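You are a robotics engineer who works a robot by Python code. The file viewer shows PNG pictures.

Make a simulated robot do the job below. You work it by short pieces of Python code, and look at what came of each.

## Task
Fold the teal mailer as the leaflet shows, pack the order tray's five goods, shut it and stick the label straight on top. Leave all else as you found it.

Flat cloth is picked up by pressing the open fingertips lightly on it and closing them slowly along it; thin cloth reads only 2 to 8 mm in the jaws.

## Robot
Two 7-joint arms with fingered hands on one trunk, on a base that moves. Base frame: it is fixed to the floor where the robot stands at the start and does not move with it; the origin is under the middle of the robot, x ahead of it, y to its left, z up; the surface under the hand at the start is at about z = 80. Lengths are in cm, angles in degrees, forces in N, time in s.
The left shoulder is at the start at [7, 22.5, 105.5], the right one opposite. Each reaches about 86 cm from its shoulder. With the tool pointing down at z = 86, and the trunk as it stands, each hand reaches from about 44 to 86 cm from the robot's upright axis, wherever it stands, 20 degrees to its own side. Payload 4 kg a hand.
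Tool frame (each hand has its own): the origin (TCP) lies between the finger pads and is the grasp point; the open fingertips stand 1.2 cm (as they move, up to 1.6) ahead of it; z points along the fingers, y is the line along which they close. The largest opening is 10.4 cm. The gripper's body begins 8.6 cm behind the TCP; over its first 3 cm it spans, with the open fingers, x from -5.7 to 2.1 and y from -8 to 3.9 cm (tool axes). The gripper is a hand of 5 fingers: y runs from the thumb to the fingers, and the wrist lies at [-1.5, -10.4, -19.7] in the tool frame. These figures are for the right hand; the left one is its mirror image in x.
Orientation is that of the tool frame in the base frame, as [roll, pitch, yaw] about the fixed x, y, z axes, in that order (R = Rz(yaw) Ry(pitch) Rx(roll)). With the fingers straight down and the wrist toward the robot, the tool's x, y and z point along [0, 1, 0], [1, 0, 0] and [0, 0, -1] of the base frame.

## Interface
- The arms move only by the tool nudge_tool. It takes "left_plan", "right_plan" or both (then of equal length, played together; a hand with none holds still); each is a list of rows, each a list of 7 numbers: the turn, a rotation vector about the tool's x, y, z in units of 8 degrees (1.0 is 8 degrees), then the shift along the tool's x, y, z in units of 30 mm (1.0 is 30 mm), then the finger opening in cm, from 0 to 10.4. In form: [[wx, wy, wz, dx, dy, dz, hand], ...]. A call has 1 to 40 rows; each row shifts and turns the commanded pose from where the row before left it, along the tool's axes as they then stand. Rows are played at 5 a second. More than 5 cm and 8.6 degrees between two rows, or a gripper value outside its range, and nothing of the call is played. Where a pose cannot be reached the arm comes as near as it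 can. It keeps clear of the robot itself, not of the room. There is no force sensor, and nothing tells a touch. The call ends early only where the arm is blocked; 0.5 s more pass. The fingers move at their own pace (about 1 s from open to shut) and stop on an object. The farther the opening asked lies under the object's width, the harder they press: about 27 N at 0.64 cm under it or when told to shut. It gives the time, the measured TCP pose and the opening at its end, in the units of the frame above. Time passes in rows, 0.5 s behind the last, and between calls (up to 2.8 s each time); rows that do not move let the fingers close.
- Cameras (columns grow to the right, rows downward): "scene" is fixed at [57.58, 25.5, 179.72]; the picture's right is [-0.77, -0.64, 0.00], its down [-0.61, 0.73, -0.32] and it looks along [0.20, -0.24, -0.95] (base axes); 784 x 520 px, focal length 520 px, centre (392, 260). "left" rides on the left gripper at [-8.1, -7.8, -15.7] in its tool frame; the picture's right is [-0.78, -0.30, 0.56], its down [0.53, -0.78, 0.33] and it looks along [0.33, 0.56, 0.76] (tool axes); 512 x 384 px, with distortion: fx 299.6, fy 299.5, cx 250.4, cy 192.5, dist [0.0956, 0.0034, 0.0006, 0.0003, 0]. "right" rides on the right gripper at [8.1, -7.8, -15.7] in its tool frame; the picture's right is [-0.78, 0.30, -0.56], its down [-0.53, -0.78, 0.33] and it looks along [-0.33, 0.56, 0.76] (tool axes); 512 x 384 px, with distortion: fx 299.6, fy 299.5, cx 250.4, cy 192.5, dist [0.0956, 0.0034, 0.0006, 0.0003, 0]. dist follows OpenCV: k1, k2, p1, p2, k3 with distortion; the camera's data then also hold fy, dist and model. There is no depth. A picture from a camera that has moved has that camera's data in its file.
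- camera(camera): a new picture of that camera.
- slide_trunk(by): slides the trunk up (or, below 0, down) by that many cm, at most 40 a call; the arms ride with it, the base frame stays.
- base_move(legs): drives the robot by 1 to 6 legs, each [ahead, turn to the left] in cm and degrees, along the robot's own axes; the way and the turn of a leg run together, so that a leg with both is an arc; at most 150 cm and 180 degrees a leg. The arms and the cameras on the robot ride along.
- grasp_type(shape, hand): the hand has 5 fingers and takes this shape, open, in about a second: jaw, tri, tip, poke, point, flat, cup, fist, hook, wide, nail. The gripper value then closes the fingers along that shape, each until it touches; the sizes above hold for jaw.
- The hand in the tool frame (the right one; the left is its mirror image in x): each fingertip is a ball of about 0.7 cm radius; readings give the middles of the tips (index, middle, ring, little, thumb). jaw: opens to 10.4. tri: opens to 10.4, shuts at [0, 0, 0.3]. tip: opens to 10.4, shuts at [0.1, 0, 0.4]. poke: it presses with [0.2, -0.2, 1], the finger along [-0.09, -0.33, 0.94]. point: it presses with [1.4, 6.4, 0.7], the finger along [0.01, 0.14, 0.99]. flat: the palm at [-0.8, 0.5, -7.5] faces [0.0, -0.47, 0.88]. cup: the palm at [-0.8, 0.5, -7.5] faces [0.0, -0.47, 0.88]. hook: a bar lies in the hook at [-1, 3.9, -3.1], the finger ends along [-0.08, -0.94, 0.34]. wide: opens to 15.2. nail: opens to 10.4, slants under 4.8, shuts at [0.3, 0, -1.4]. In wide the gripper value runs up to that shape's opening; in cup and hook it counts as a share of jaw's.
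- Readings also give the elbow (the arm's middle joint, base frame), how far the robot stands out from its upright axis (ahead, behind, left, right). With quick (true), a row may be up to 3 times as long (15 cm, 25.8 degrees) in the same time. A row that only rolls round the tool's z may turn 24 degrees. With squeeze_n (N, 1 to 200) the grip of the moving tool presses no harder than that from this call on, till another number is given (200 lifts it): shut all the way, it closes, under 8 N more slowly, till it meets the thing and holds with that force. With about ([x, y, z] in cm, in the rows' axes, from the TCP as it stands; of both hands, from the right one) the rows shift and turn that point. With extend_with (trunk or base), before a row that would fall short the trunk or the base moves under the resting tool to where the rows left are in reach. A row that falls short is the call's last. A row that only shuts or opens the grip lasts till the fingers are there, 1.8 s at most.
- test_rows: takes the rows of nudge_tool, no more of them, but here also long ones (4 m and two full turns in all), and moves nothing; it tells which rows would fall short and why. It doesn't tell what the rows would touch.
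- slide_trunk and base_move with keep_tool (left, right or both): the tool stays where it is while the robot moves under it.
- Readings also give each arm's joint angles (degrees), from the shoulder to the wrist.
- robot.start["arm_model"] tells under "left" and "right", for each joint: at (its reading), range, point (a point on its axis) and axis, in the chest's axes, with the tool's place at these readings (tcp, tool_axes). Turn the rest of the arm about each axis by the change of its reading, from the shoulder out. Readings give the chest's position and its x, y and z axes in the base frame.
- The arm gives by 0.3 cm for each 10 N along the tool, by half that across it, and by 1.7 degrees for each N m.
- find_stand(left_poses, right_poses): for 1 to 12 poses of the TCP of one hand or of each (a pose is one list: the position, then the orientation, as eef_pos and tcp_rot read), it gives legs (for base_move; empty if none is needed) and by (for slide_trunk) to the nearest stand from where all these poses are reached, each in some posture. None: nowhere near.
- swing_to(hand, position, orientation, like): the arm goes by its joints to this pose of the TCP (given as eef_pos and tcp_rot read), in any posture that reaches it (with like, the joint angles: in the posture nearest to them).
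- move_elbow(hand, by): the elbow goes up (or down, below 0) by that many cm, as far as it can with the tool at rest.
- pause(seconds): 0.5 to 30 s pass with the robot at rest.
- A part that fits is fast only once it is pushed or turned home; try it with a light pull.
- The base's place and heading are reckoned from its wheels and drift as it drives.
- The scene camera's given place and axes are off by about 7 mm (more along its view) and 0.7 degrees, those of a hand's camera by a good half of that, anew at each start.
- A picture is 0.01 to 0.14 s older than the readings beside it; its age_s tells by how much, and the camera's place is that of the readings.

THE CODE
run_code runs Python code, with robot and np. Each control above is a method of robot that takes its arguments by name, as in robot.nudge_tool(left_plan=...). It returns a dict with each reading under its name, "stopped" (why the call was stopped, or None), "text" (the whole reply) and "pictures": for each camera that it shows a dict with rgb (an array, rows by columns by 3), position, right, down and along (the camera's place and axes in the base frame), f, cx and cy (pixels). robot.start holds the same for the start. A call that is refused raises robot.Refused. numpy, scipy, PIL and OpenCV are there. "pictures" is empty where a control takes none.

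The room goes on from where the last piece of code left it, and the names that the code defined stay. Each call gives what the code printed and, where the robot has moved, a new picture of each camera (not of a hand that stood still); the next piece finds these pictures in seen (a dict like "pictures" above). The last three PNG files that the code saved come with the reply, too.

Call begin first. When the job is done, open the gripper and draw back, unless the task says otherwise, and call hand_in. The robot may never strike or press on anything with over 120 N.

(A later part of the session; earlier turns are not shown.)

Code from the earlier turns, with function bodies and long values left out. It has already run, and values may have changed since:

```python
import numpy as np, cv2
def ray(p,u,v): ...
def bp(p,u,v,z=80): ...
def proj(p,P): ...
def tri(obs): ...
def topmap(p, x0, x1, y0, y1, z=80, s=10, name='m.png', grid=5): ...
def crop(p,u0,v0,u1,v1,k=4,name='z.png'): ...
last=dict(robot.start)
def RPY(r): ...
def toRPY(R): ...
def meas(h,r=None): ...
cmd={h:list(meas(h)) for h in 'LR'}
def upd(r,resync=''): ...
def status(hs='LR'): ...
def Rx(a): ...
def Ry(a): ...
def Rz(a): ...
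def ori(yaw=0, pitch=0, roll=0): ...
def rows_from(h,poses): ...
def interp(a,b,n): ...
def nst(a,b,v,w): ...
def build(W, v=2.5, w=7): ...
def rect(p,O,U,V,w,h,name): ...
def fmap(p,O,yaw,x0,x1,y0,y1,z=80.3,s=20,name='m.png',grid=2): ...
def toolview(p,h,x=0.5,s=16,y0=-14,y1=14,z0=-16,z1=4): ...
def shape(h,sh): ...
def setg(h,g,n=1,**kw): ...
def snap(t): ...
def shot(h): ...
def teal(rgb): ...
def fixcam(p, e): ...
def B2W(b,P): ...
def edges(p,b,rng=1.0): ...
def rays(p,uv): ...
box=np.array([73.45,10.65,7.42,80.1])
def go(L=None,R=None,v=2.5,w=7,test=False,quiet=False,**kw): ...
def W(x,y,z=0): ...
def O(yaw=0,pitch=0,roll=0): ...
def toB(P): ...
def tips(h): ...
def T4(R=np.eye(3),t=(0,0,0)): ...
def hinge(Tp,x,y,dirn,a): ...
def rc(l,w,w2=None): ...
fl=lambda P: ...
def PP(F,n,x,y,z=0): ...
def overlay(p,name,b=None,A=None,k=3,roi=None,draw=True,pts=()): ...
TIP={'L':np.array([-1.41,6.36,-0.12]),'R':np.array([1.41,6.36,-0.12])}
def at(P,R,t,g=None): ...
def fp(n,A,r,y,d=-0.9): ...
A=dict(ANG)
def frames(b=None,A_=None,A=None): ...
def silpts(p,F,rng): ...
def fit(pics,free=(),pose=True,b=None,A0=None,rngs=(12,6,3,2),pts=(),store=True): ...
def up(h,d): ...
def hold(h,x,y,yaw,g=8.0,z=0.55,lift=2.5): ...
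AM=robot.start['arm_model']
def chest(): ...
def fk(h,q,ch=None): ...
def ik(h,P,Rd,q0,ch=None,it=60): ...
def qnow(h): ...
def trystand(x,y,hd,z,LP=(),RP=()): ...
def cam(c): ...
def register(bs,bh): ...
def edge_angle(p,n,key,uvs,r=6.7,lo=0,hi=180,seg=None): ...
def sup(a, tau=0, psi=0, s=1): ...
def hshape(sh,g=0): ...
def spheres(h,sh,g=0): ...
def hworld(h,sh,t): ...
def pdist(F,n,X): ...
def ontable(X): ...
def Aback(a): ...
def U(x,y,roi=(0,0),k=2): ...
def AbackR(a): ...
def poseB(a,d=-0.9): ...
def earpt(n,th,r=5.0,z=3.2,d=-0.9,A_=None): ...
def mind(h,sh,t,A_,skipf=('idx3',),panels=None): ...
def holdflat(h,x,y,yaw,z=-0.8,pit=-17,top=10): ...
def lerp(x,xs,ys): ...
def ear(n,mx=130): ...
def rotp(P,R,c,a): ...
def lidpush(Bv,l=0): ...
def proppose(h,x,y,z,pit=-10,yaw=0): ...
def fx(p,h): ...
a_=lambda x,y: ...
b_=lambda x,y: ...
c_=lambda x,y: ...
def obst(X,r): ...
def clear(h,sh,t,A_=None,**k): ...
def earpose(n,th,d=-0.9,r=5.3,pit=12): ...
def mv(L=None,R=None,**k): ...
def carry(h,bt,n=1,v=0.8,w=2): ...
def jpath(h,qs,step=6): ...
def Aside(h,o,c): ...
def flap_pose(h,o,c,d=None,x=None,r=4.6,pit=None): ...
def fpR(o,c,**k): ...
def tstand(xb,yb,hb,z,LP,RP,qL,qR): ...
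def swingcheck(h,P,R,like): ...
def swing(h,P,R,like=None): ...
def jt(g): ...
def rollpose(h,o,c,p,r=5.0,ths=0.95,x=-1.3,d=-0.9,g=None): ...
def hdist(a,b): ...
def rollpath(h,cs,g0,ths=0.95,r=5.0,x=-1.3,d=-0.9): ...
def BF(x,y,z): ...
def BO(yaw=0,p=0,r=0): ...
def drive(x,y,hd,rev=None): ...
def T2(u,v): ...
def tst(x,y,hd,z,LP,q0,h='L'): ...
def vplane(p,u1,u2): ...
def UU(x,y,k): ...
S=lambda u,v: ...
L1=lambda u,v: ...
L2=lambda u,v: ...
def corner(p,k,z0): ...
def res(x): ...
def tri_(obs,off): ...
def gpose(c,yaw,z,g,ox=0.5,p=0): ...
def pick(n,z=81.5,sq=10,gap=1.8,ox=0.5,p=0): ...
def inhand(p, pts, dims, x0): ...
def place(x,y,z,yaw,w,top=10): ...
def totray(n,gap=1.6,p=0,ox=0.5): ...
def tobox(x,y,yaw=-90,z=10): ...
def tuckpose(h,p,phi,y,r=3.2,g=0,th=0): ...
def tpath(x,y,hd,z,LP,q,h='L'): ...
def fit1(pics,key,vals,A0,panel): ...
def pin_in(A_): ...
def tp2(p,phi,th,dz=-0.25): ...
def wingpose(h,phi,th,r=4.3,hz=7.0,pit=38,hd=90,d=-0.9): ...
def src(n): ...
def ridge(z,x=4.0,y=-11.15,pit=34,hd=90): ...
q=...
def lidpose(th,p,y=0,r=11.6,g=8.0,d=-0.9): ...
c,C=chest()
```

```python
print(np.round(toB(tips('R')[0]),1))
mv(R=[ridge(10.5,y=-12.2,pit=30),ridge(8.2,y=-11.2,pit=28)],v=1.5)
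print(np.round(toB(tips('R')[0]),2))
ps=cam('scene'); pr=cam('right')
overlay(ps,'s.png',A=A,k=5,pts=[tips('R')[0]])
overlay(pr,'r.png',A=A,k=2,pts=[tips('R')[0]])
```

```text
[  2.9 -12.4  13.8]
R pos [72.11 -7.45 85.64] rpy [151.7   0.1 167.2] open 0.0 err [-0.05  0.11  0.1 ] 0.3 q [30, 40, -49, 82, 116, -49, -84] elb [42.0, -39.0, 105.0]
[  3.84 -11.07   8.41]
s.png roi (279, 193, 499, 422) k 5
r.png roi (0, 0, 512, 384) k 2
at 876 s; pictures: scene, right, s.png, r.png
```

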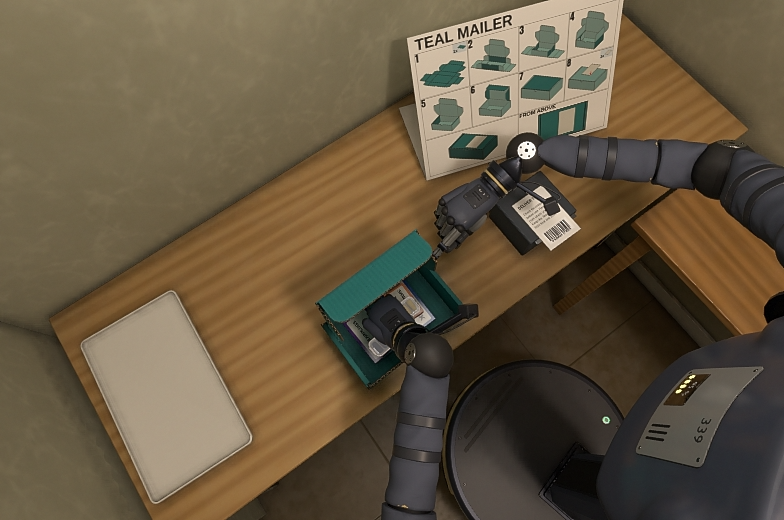

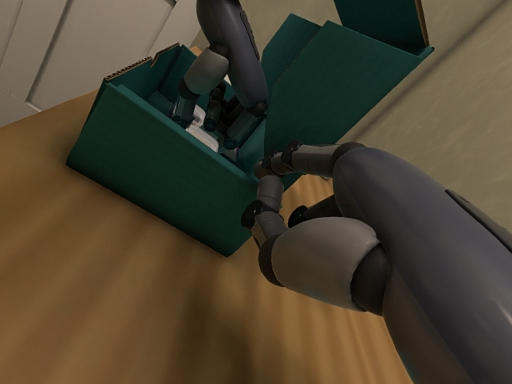

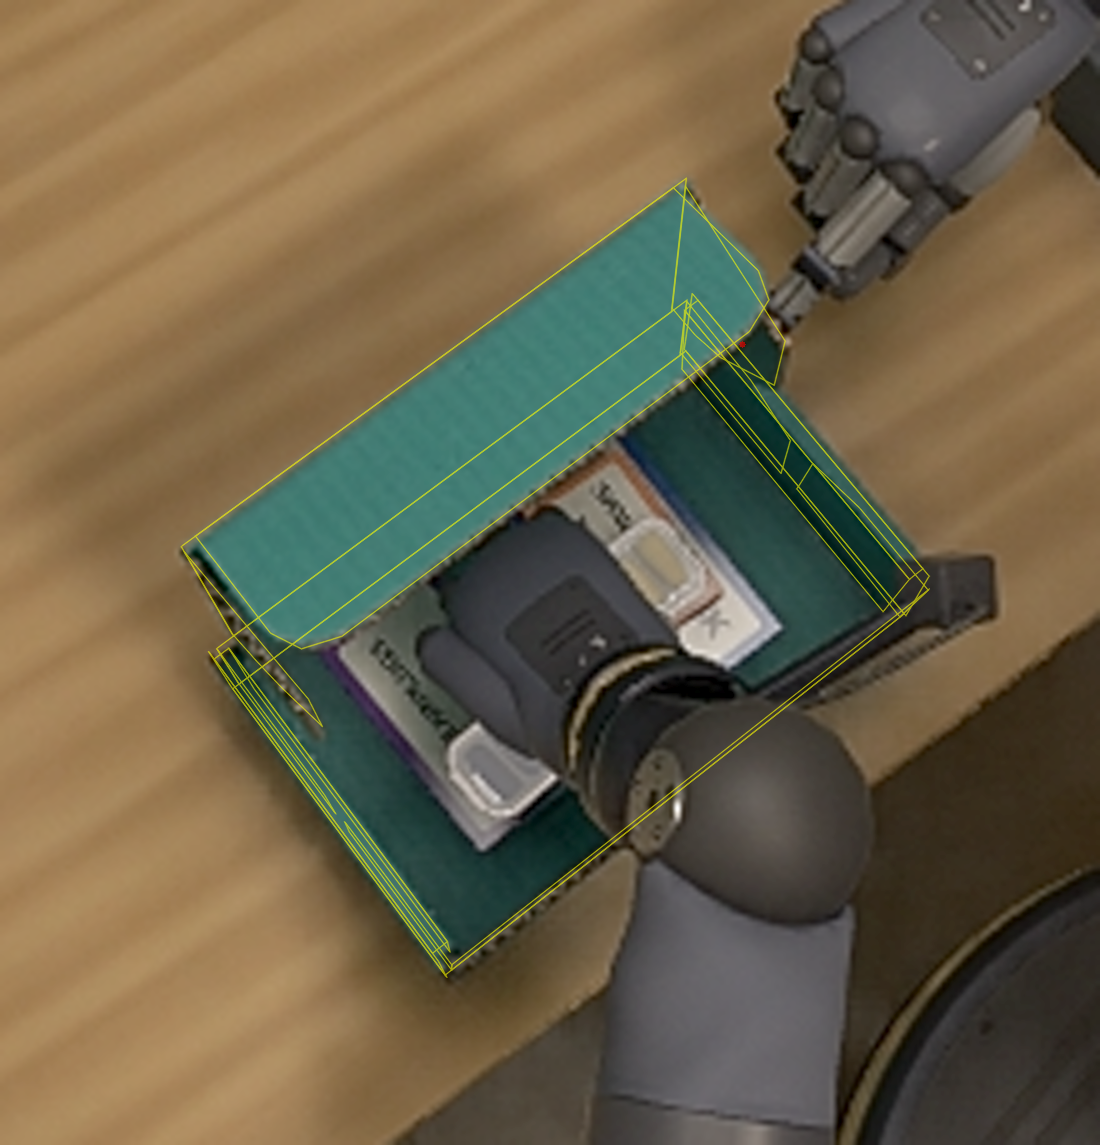

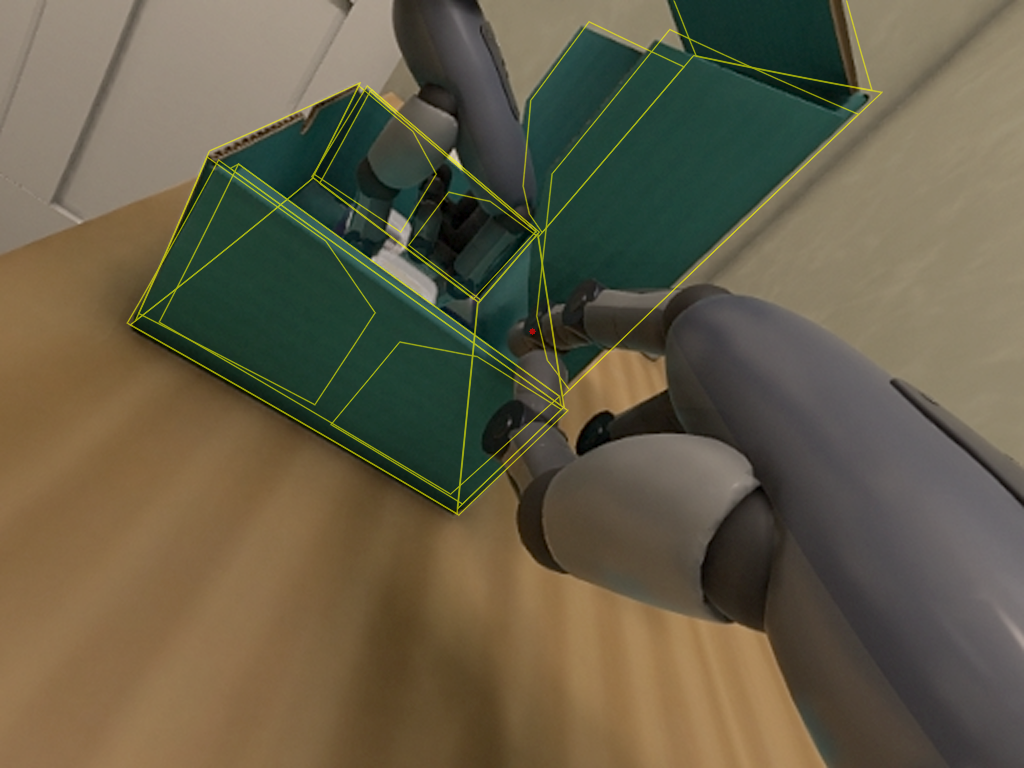

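```python
mv(R=[ridge(7.5,y=-11.3,pit=28),ridge(7.1,y=-11.3,pit=28),ridge(6.7,y=-11.3,pit=28)],v=0.4)
print(np.round(toB(tips('R')[0]),2), last['right_fingertips'][0])
print(np.round(toB(cmd['L'][0]),2))
y0=toB(cmd['L'][0])[1]
path=[(W(x,y0,z),O(0,0),1.0) for x,z in ((0,2.5),(-1,5),(-3,8),(-6,11),(-10,14),(-12,20),(-11,26))]
for t in path: clear('L','tip',t,A,thr=0.8,lab=np.round(toB(t[0])))
q=qnow('L'); tpath(c[0],c[1],-2.1,c[2],path,q,'L')
```

```text
R pos [72.18 -7.81 84.13] rpy [151.4   0.2 167.2] open 0.0 err [ 0.04 -0.15  0.09] 0.6 q [28, 39, -48, 79, 117, -50, -87] elb [42.0, -38.0, 105.0]
[  4.04 -11.25   7.07] [1.43, 6.5, -0.09]
[0.17 0.72 0.55]
[-0.  1.  2.] L 
[-1.  1.  5.] L 
[-3.  1.  8.] L 
[-6.  1. 11.] L 
[-10.   1.  14.] L 
[-12.   1.  20.] L 
[-11.   1.  26.] L 
L stand 22.56 4.73 -2.1 127.48
  err 0.0 [ 25  28 -57 107   8 -71  51] elb(base) [ 21.  37. 101.] wr [ 38.  11. 102.]
  err 0.0 [ 25  30 -56 112  10 -75  51] elb(base) [ 21.  37. 101.] wr [ 37.  11. 105.]
  err 0.0 [ 25  32 -56 119  11 -81  52] elb(base) [ 20.  38. 102.] wr [ 35.  12. 108.]
  err 0.0 [ 25  34 -55 128  11 -88  53] elb(base) [ 20.  39. 102.] wr [ 32.  12. 111.]
  err 0.0 [ 23  35 -55 138  11 -95  55] elb(base) [ 19.  40. 102.] wr [ 28.  13. 114.]
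  err 1.1 [  29   32  -50  144   18 -109   55] elb(base) [ 22.  39. 103.] wr [ 27.  13. 120.]
  err 1.3 [  56   37  -60  144   41 -110   73] elb(base) [ 30.  41. 113.] wr [ 28.  13. 126.]
at 877 s; pictures: scene, right, left
```

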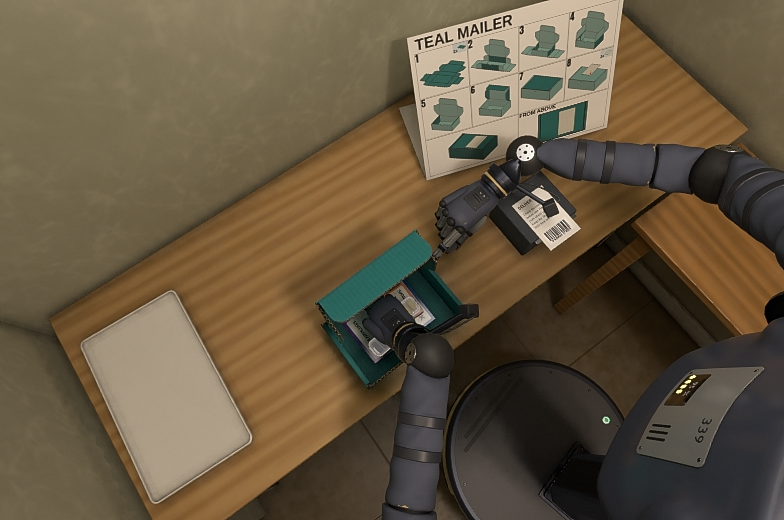

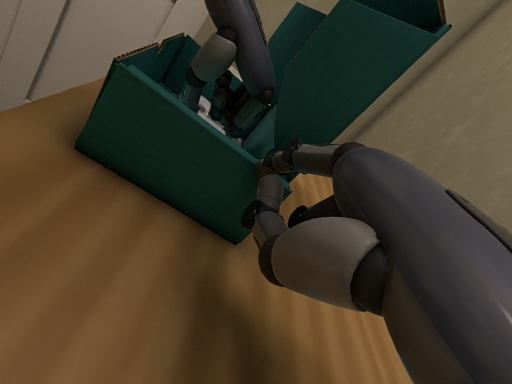

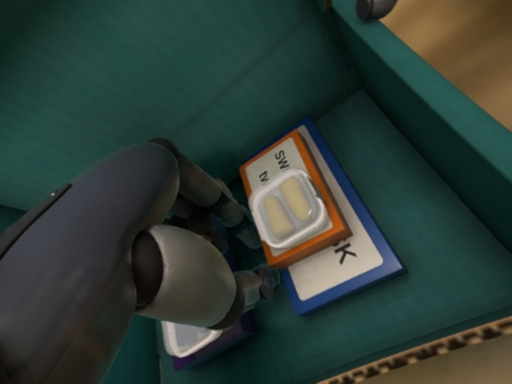

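```python
mv(R=[ridge(6.2,y=-11.35,pit=28)],v=0.3)
print(np.round(toB(tips('R')[0]),2), last['right_fingertips'][0])
path=[(W(x,y0,z),O(0,p),1.0) for x,z,p in ((0,2.5,0),(-1,5,0),(-3,8,0),(-6,11,0),(-6.5,16,0),(-6,20,0),(-4,24,0),(0,25,-5))]
prev=(cmd['L'][0],cmd['L'][1],1.0)
for t in path:
    print(np.round(toB(t[0])),[mind('L','tip',u,A,skipf=()) for u in interp(prev,t,3)]); prev=t
q=qnow('L'); tpath(c[0],c[1],-2.1,c[2],path,q,'L')
```

```text
R pos [72.05 -8.03 84.02] rpy [150.8   0.1 167.3] open 0.0 err [-0.08 -0.32  0.48] 1.2 q [28, 38, -48, 78, 118, -50, -88] elb [42.0, -38.0, 105.0]
[  3.99 -11.49   7.12] [1.4, 6.58, -0.16]
[-0.  1.  2.] [(np.float64(0.1), 'floor:idx3'), (np.float64(0.8), 'floor:idx3'), (np.float64(1.4), 'floor:idx3')]
[-1.  1.  5.] [(np.float64(2.2), 'floor:idx3'), (np.float64(2.9), 'F:th1'), (np.float64(2.8), 'F:th1')]
[-3.  1.  8.] [(np.float64(2.5), 'F:th1'), (np.float64(2.3), 'F:th2'), (np.float64(2.2), 'F:th2')]
[-6.  1. 11.] [(np.float64(2.0), 'F:th2'), (np.float64(2.3), 'F:th2'), (np.float64(3.2), 'F:th2')]
[-6.  1. 16.] [(np.float64(3.2), 'tuck:mid1'), (np.float64(3.2), 'tuck:mid1'), (np.float64(3.4), 'tuck:mid1')]
[-6.  1. 20.] [(np.float64(3.2), 'tuck:mid1'), (np.float64(3.1), 'tuck:mid1'), (np.float64(3.1), 'tuck:mid1')]
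[-4.  1. 24.] [(np.float64(3.1), 'tuck:mid1'), (np.float64(3.6), 'tuck:mid1'), (np.float64(3.6), 'tuck:idx3')]
[-0.  1. 25.] [(np.float64(2.6), 'tuck:idx3'), (np.float64(1.9), 'tuck:idx3'), (np.float64(1.7), 'tuck:idx3')]
L stand 22.56 4.73 -2.1 127.48
  err 0.0 [ 25  28 -57 107   8 -71  51] elb(base) [ 21.  37. 101.] wr [ 38.  11. 102.]
  err 0.0 [ 25  30 -56 112  10 -75  51] elb(base) [ 21.  37. 101.] wr [ 37.  11. 105.]
  err 0.0 [ 25  32 -56 119  11 -81  52] elb(base) [ 20.  38. 102.] wr [ 35.  12. 108.]
  err 0.0 [ 25  34 -55 128  11 -88  53] elb(base) [ 20.  39. 102.] wr [ 32.  12. 111.]
  err 0.0 [ 29  32 -52 133  16 -97  52] elb(base) [ 22.  39. 103.] wr [ 32.  12. 116.]
  err 0.0 [  34   30  -49  135   22 -104   52] elb(base) [ 24.  38. 104.] wr [ 32.  12. 120.]
  err 0.0 [  40   26  -45  133   27 -109   50] elb(base) [ 28.  36. 105.] wr [ 34.  12. 124.]
  err 0.0 [  46   22  -44  122   33 -109   47] elb(base) [ 30.  34. 107.] wr [ 40.  11. 126.]
at 878 s; pictures: scene
```

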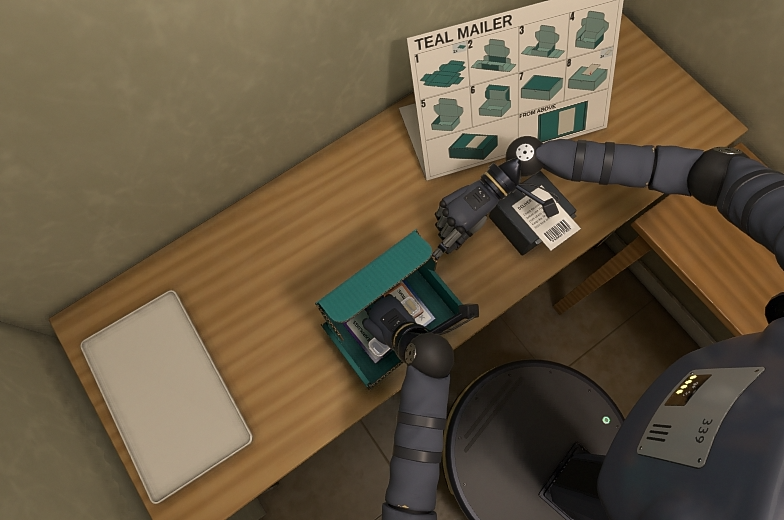

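```python
pl=cam('left'); 
overlay(pl,'l.png',A=A,k=5,roi=(300,0,512,160),pts=[tips('R')[0]])
pr=cam('right'); overlay(pr,'r.png',A=A,k=5,roi=(170,90,340,260),pts=[tips('R')[0]])
```

```text
l.png roi (300, 0, 512, 160) k 5
r.png roi (170, 90, 340, 260) k 5
at 878 s; pictures: l.png, r.png
```

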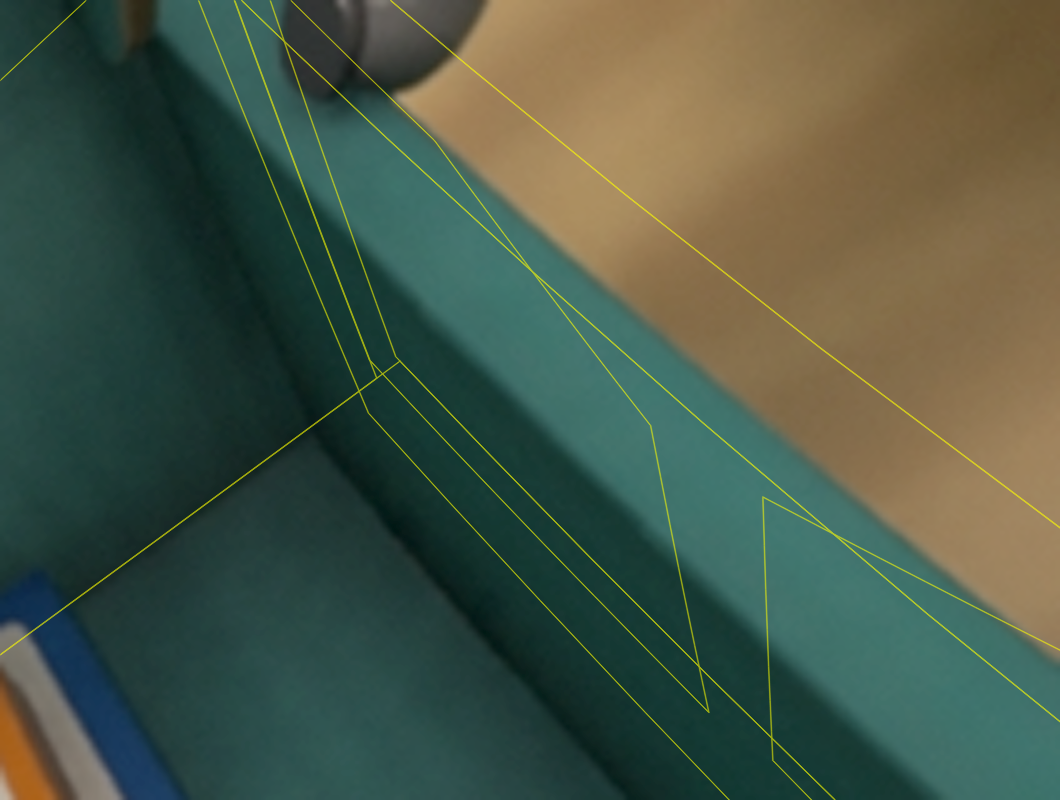

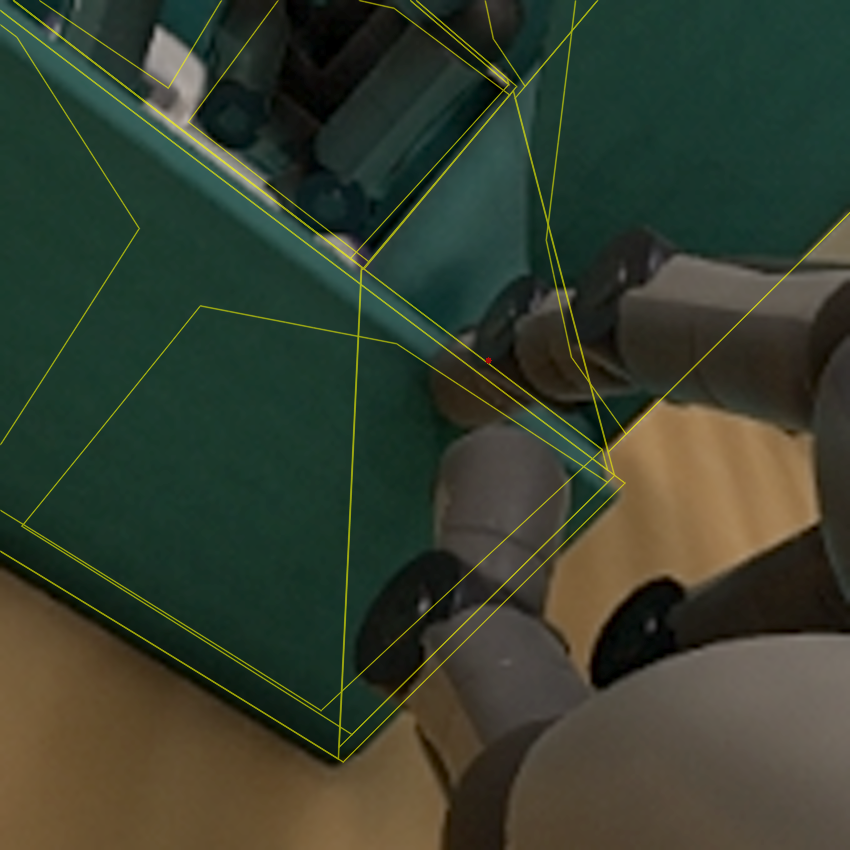

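```python
mv(R=[ridge(7.6,y=-11.35,pit=28),ridge(7.6,y=-10.95,pit=28),ridge(7.0,y=-10.95,pit=28),ridge(6.2,y=-10.95,pit=28)],v=0.5)
print(np.round(toB(tips('R')[0]),2), last['right_fingertips'][0])
mv(L=path[:1],v=0.6)
print(np.round(toB(tips('R')[0]),2), last['right_fingertips'][0])
pl=cam('left'); overlay(pl,'l.png',A=A,k=2,pts=[tips('R')[0]])
```

```text
R pos [72.21 -7.59 84.08] rpy [150.5   0.2 167.1] open 0.0 err [-0.01 -0.27  0.54] 1.5 q [29, 38, -49, 78, 118, -50, -88] elb [42.0, -38.0, 105.0]
[  3.97 -10.97   7.29] [1.49, 6.68, -0.2]
L pos [70.63 10.51 83.  ] rpy [179.9  -0.2  77.2] open 1.08 err [-0.13 -0.09  0.25] 0.2 q [25, 28, -57, 107, 8, -72, 51] elb [44.0, 41.0, 101.0]
[  4.11 -10.9    7.34] [1.45, 6.42, -0.18]
l.png roi (0, 0, 512, 384) k 2
at 882 s; pictures: scene, right, left, l.png
```

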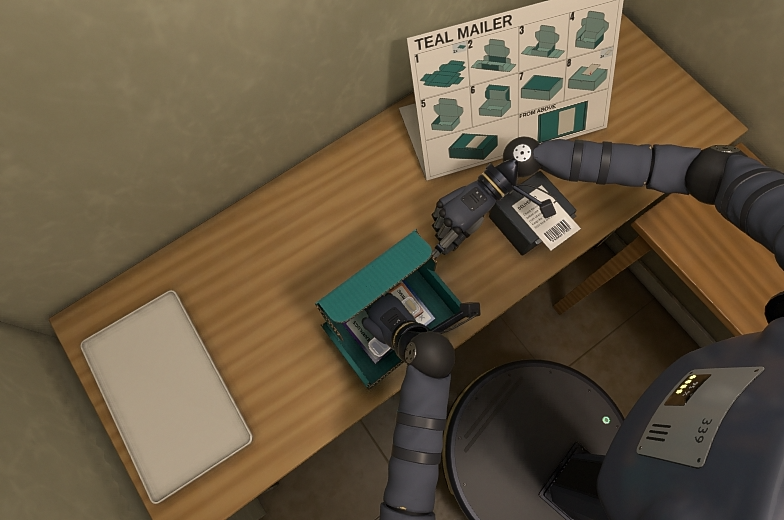

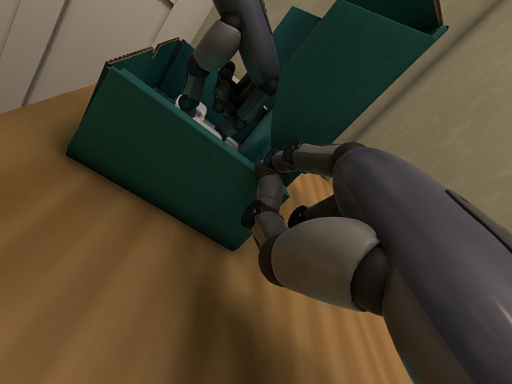

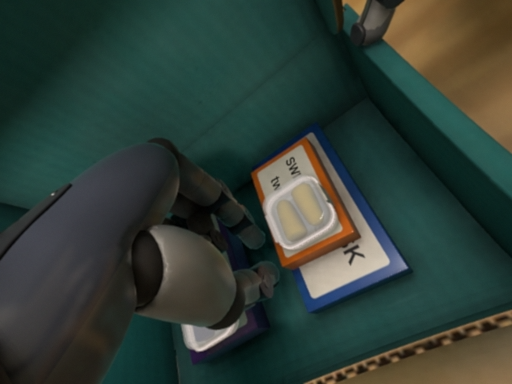

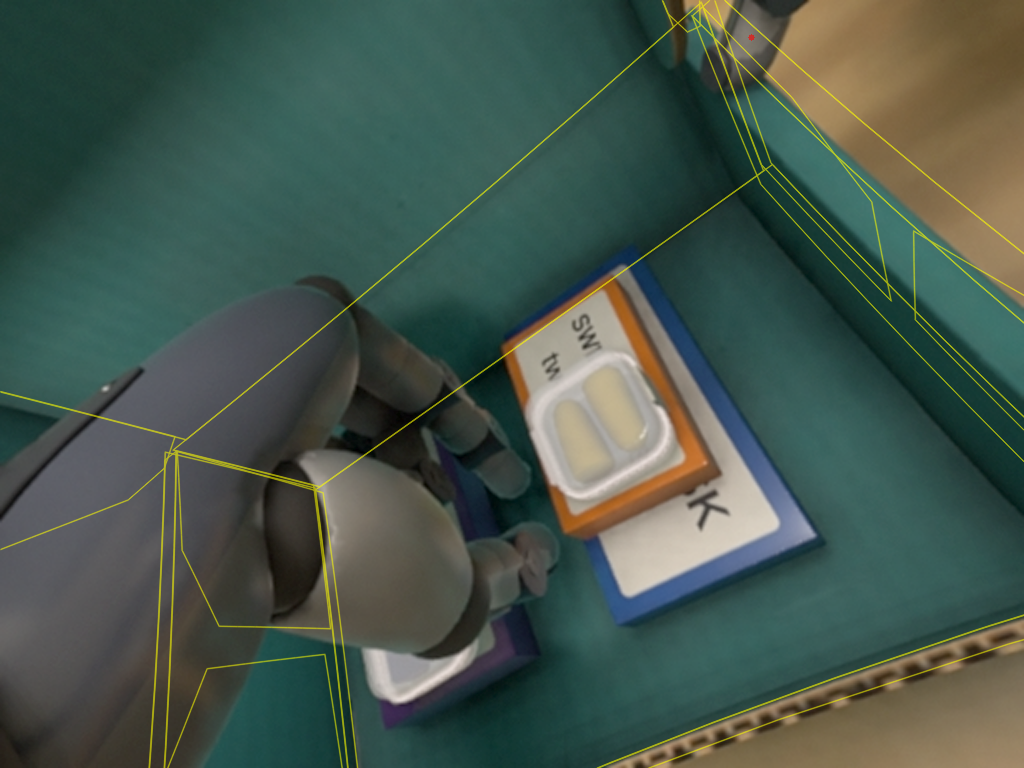

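```python
mv(L=path[1:-1]+[(W(1,y0,25.8),O(0,-8),1.0)],v=1.8)
shape('L','jaw'); setg('L',8.0,2)
ps=cam('scene'); pl=cam('left'); pr=cam('right')
b_,A_=fit([ps,pl,pr],free=('lid',),store=False)
print(b_,A_)
overlay(ps,'s.png',A=A,k=4); overlay(pl,'l.png',A=A,k=2)
```

```text
L pos [ 71.57  10.18 106.01] rpy [-172.    -0.3   77.1] open 1.08 err [-0.16 -0.19 -0.04] 0.3 q [56, 26, -51, 117, 42, -106, 53] elb [57.0, 39.0, 111.0]
box [ 70.83  10.02 -13.28  80.25] {'lid': np.float64(1.2)} rms 0.58 {'floor': 19, 'F': 41, 'lid': 24, 'tuck': 18, 'eFR': 8, 'wL': 6, 'wR': 1, 'oL': 21, 'rL': 16, 'oR': 30, 'rR': 9, 'iL': 1}
[ 70.83  10.02 -13.28  80.25] {'F': 86, 'B': 89.7, 'lid': np.float64(1.2232868221313111), 'tuck': 73, 'eFL': 90, 'eFR': 90, 'eBL': 90, 'eBR': 90, 'wL': 94, 'wR': 93, 'oL': 90, 'oR': 90, 'rL': 90, 'rR': 90, 'iL': 90, 'iR': 90}
s.png roi (279, 193, 499, 422) k 4
l.png roi (0, 0, 512, 384) k 2
at 888 s; pictures: scene, right, left, s.png, l.png
```

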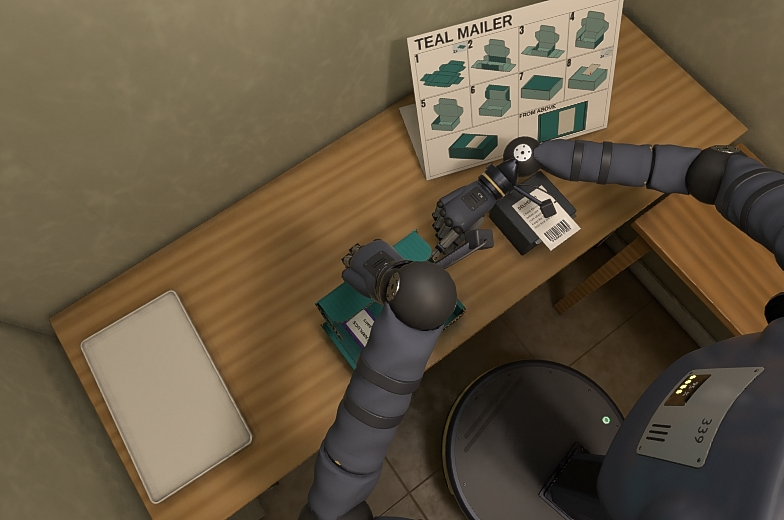

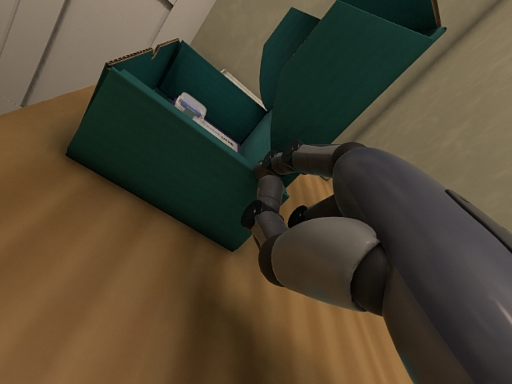

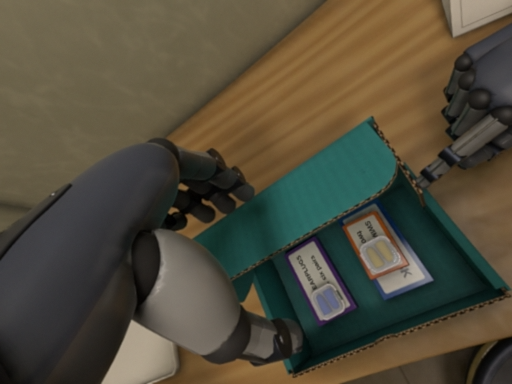

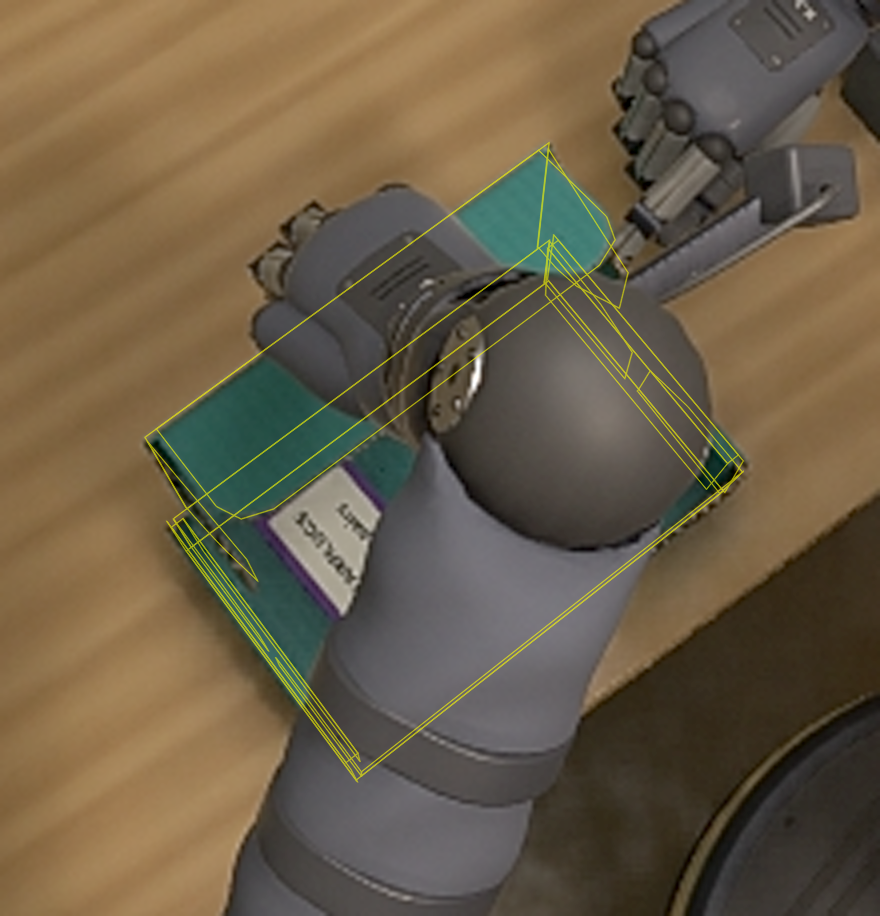

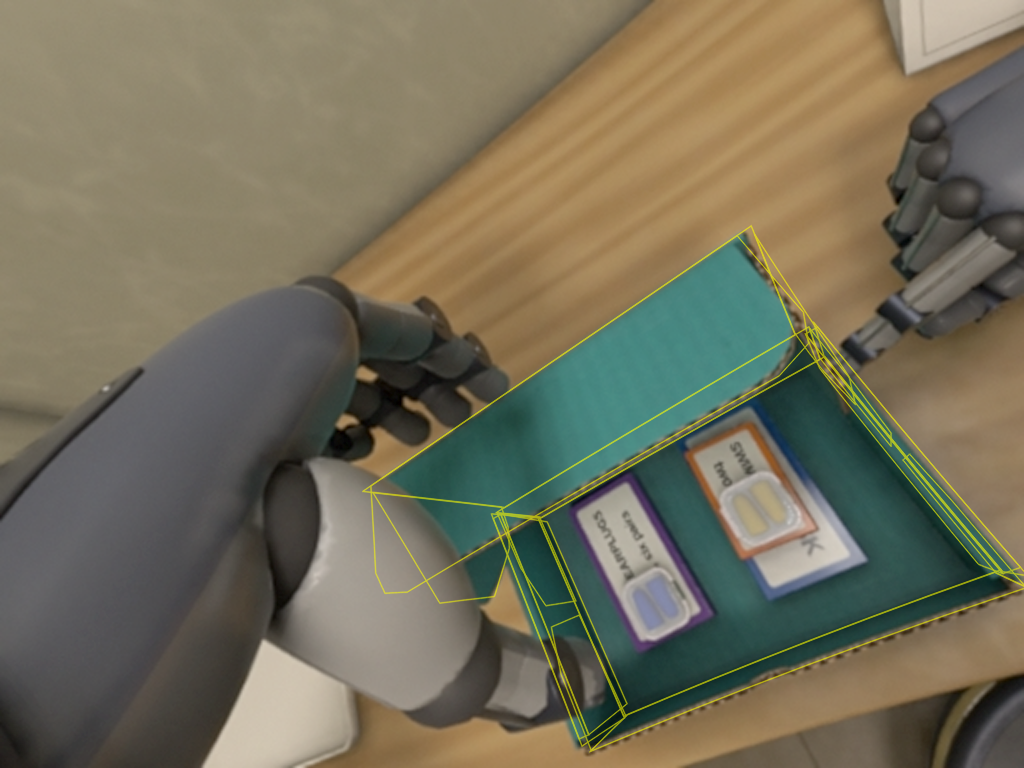

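```python
box[:3]=[70.75,10.0,-13.1]; A['lid']=1
p1=[lidpose(0,-10,r=18,g=9.2,d=-1.5),lidpose(0,-10,r=11.6,g=9.2,d=-1.5),lidpose(0,-10,r=11.6,g=8,d=-1.1)]
prev=(cmd['L'][0],cmd['L'][1],8.0)
for t in p1:
    print(np.round(toB(t[0])),[mind('L','jaw',u,A,skipf=()) for u in interp(prev,t,5)]); prev=t
mv(L=p1,v=1.2)
print(np.round(toB(tips('L')),1))
```

```text
[ 3.  1. 26.] [(np.float64(3.4), 'tuck:mid3'), (np.float64(3.5), 'tuck:mid3'), (np.float64(3.7), 'tuck:mid3'), (np.float64(3.8), 'tuck:mid3'), (np.float64(4.0), 'tuck:mid3')]
[ 3.  1. 20.] [(np.float64(2.8), 'tuck:mid3'), (np.float64(1.8), 'tuck:mid3'), (np.float64(1.0), 'lid:idx3'), (np.float64(0.8), 'lid:idx3'), (np.float64(0.7), 'lid:idx3')]
[ 3.  1. 20.] [(np.float64(0.7), 'lid:idx3'), (np.float64(0.6), 'lid:idx3'), (np.float64(0.5), 'lid:idx3'), (np.float64(0.5), 'lid:idx3'), (np.float64(0.4), 'lid:idx3')]
L pos [74.23 10.13 99.97] rpy [-170.1   -0.3   76.9] open 7.96 err [-0.16 -0.11  0.22] 0.3 q [53, 27, -56, 109, 39, -96, 50] elb [56.0, 40.0, 110.0]
[[ 7.8  0.4 18.5]
 [ 7.9  2.  18.5]
 [ 8.2  3.7 18.9]
 [ 8.3  5.1 20.4]
 [-1.3  0.9 20.2]]
at 891 s; pictures: scene, right, left
```

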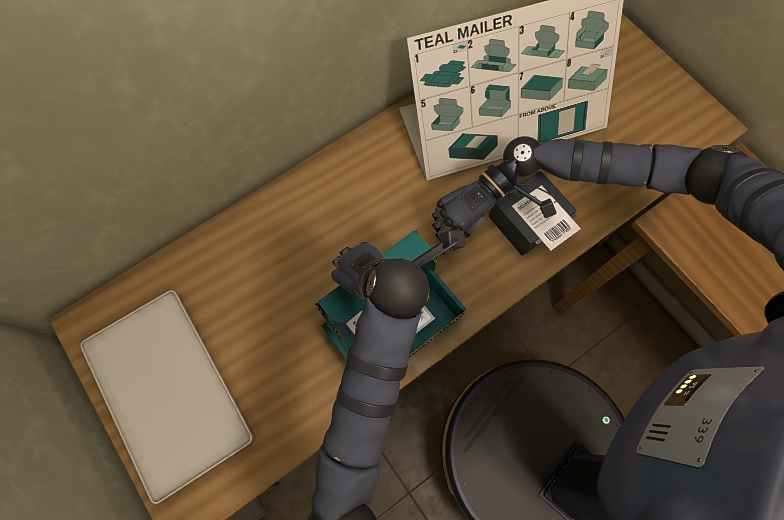

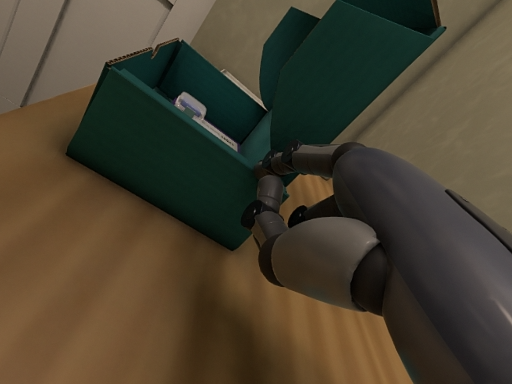

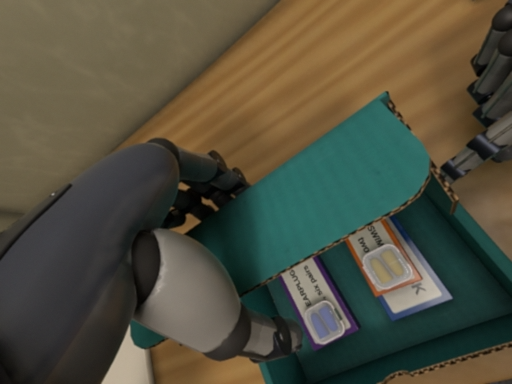

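```python
def pit1(th): return -10+0.5*th
def lp1(th,**k): return lidpose(th,pit1(th),r=11.6-0.7*np.radians(th-pit1(th)-10),**k)
def look(th,free=('lid',),kk=4,fitpose=True):
    global ps,pl,pr
    ps=cam('scene'); pl=cam('left'); pr=cam('right')
    b_,A_=fit([ps,pl,pr],free=free,A0={**A,'lid':th},store=False,pose=fitpose)
    overlay(ps,'s.png',b=b_,A=A_,k=kk); overlay(pl,'l.png',b=b_,A=A_,k=2); overlay(pr,'r.png',b=b_,A=A_,k=2)
    print('Rtip',np.round(toB(tips('R')[0]),2)); return b_,A_
mv(L=[lp1(t) for t in (2,6,10,14,18,22)],v=0.6)
b_,A_=look(21)
```

```text
L pos [69.52 11.05 98.36] rpy [178.9  -0.3  77.1] open 7.93 err [-0.28 -0.26  0.11] 0.4 q [44, 34, -59, 126, 25, -92, 57] elb [51.0, 43.0, 108.0]
box [ 70.75  10.04 -13.15  80.25] {'lid': np.float64(22.3)} rms 0.42 {'floor': 47, 'F': 57, 'lid': 17, 'wR': 7, 'oL': 26, 'rL': 12, 'tuck': 10, 'eFR': 3, 'oR': 14}
s.png roi (284, 216, 498, 422) k 4
l.png roi (0, 0, 512, 384) k 2
r.png roi (0, 0, 512, 384) k 2
Rtip [  4.15 -11.09   7.17]
at 894 s; pictures: scene, right, left, s.png, l.png, r.png
```

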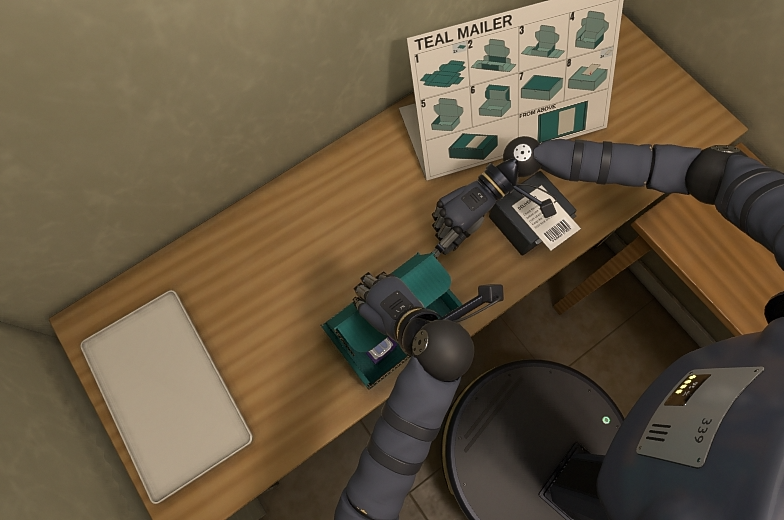

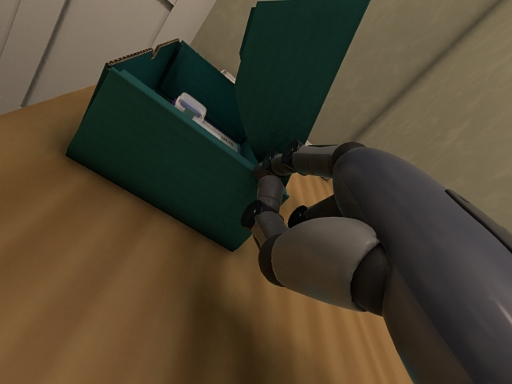

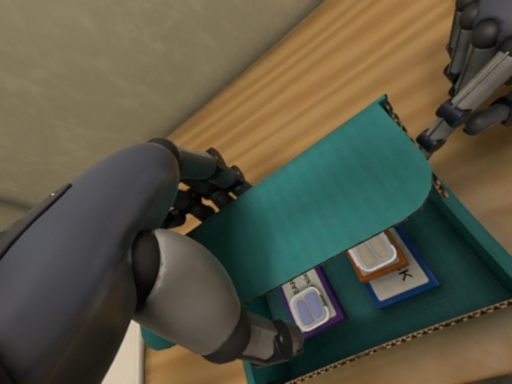

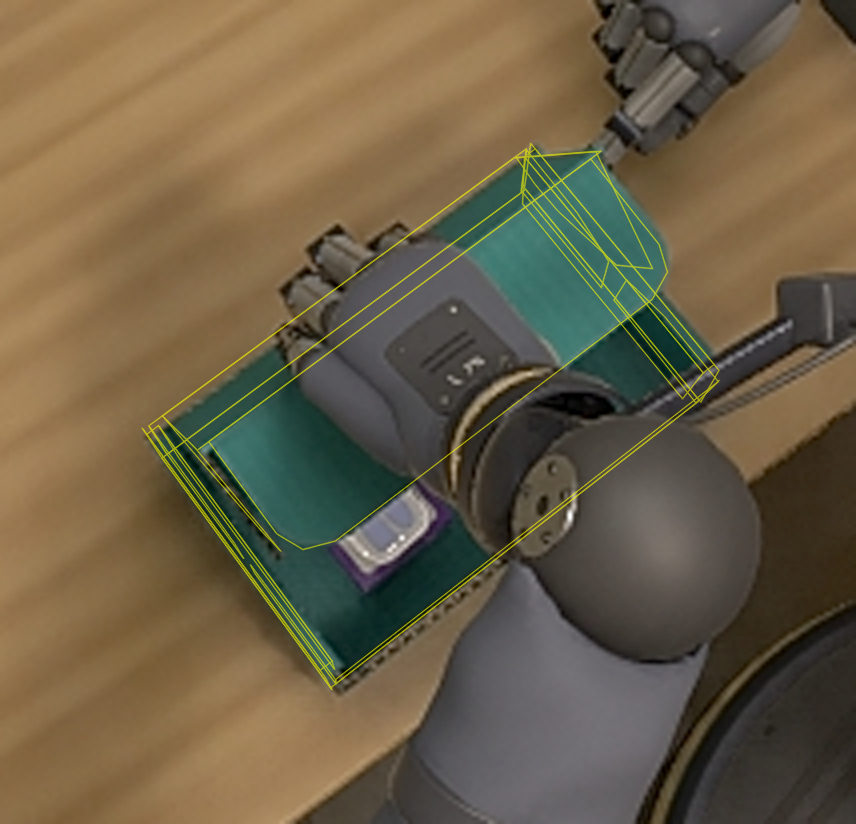

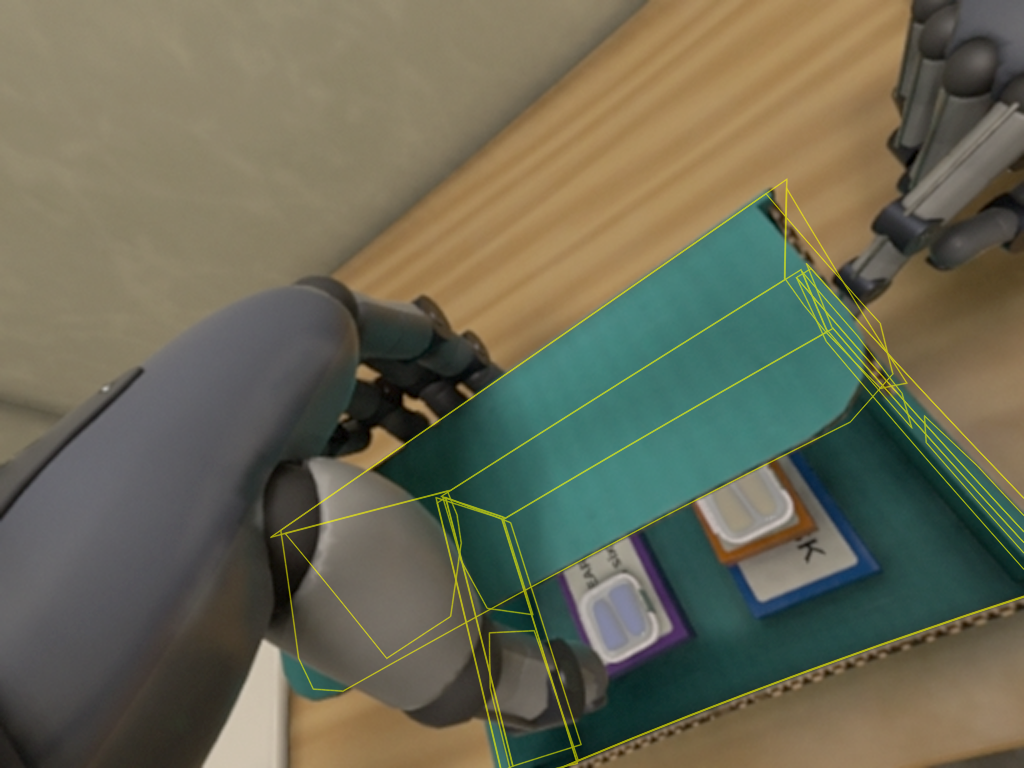

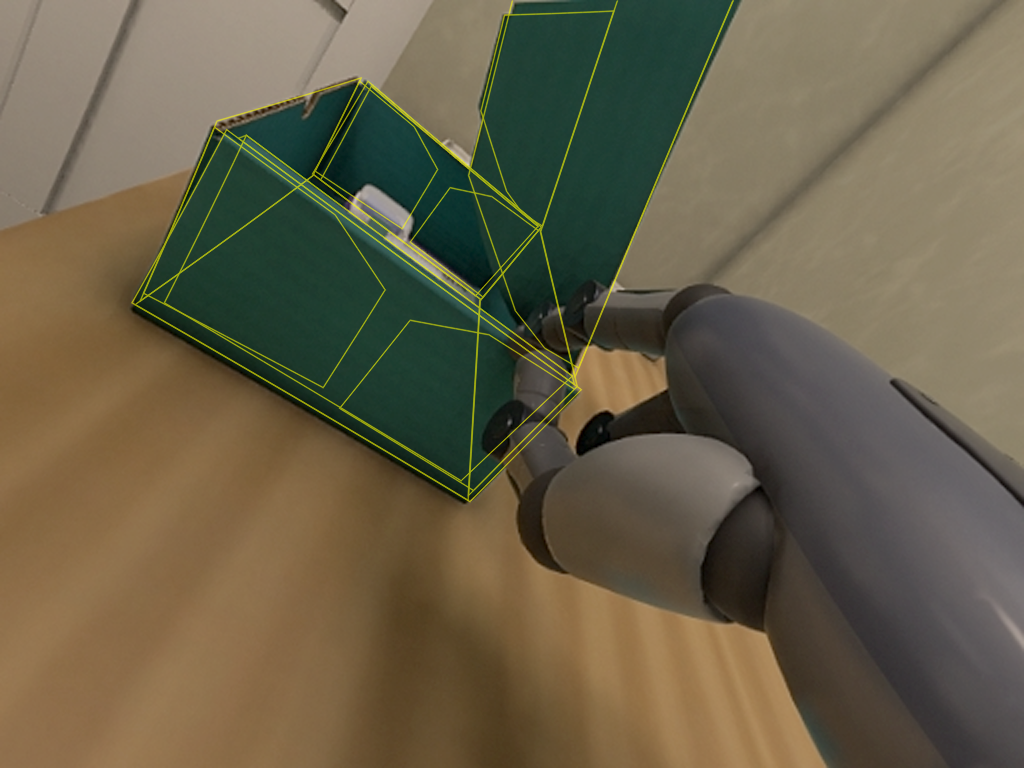

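```python
mv(L=[lp1(t) for t in (26,30,34,38,42)],v=0.5)
b_,A_=look(41)
```

```text
L pos [66.25 11.88 95.59] rpy [168.5  -0.2  76.6] open 7.95 err [-0.18 -0.21  0.08] 0.6 q [34, 40, -65, 134, 5, -84, 64] elb [47.0, 46.0, 106.0]
box [69.59 10.24 -7.31 80.25] {'lid': np.float64(37.1)} rms 0.62 {'floor': 45, 'F': 45, 'B': 11, 'lid': 26, 'eFL': 5, 'eFR': 9, 'wR': 3, 'oL': 15, 'oR': 20, 'tuck': 10, 'rL': 1}
s.png roi (288, 218, 501, 430) k 4
l.png roi (0, 0, 512, 384) k 2
r.png roi (0, 0, 512, 384) k 2
Rtip [  4.02 -11.     7.11]
at 896 s; pictures: scene, left, s.png, l.png, r.png
```

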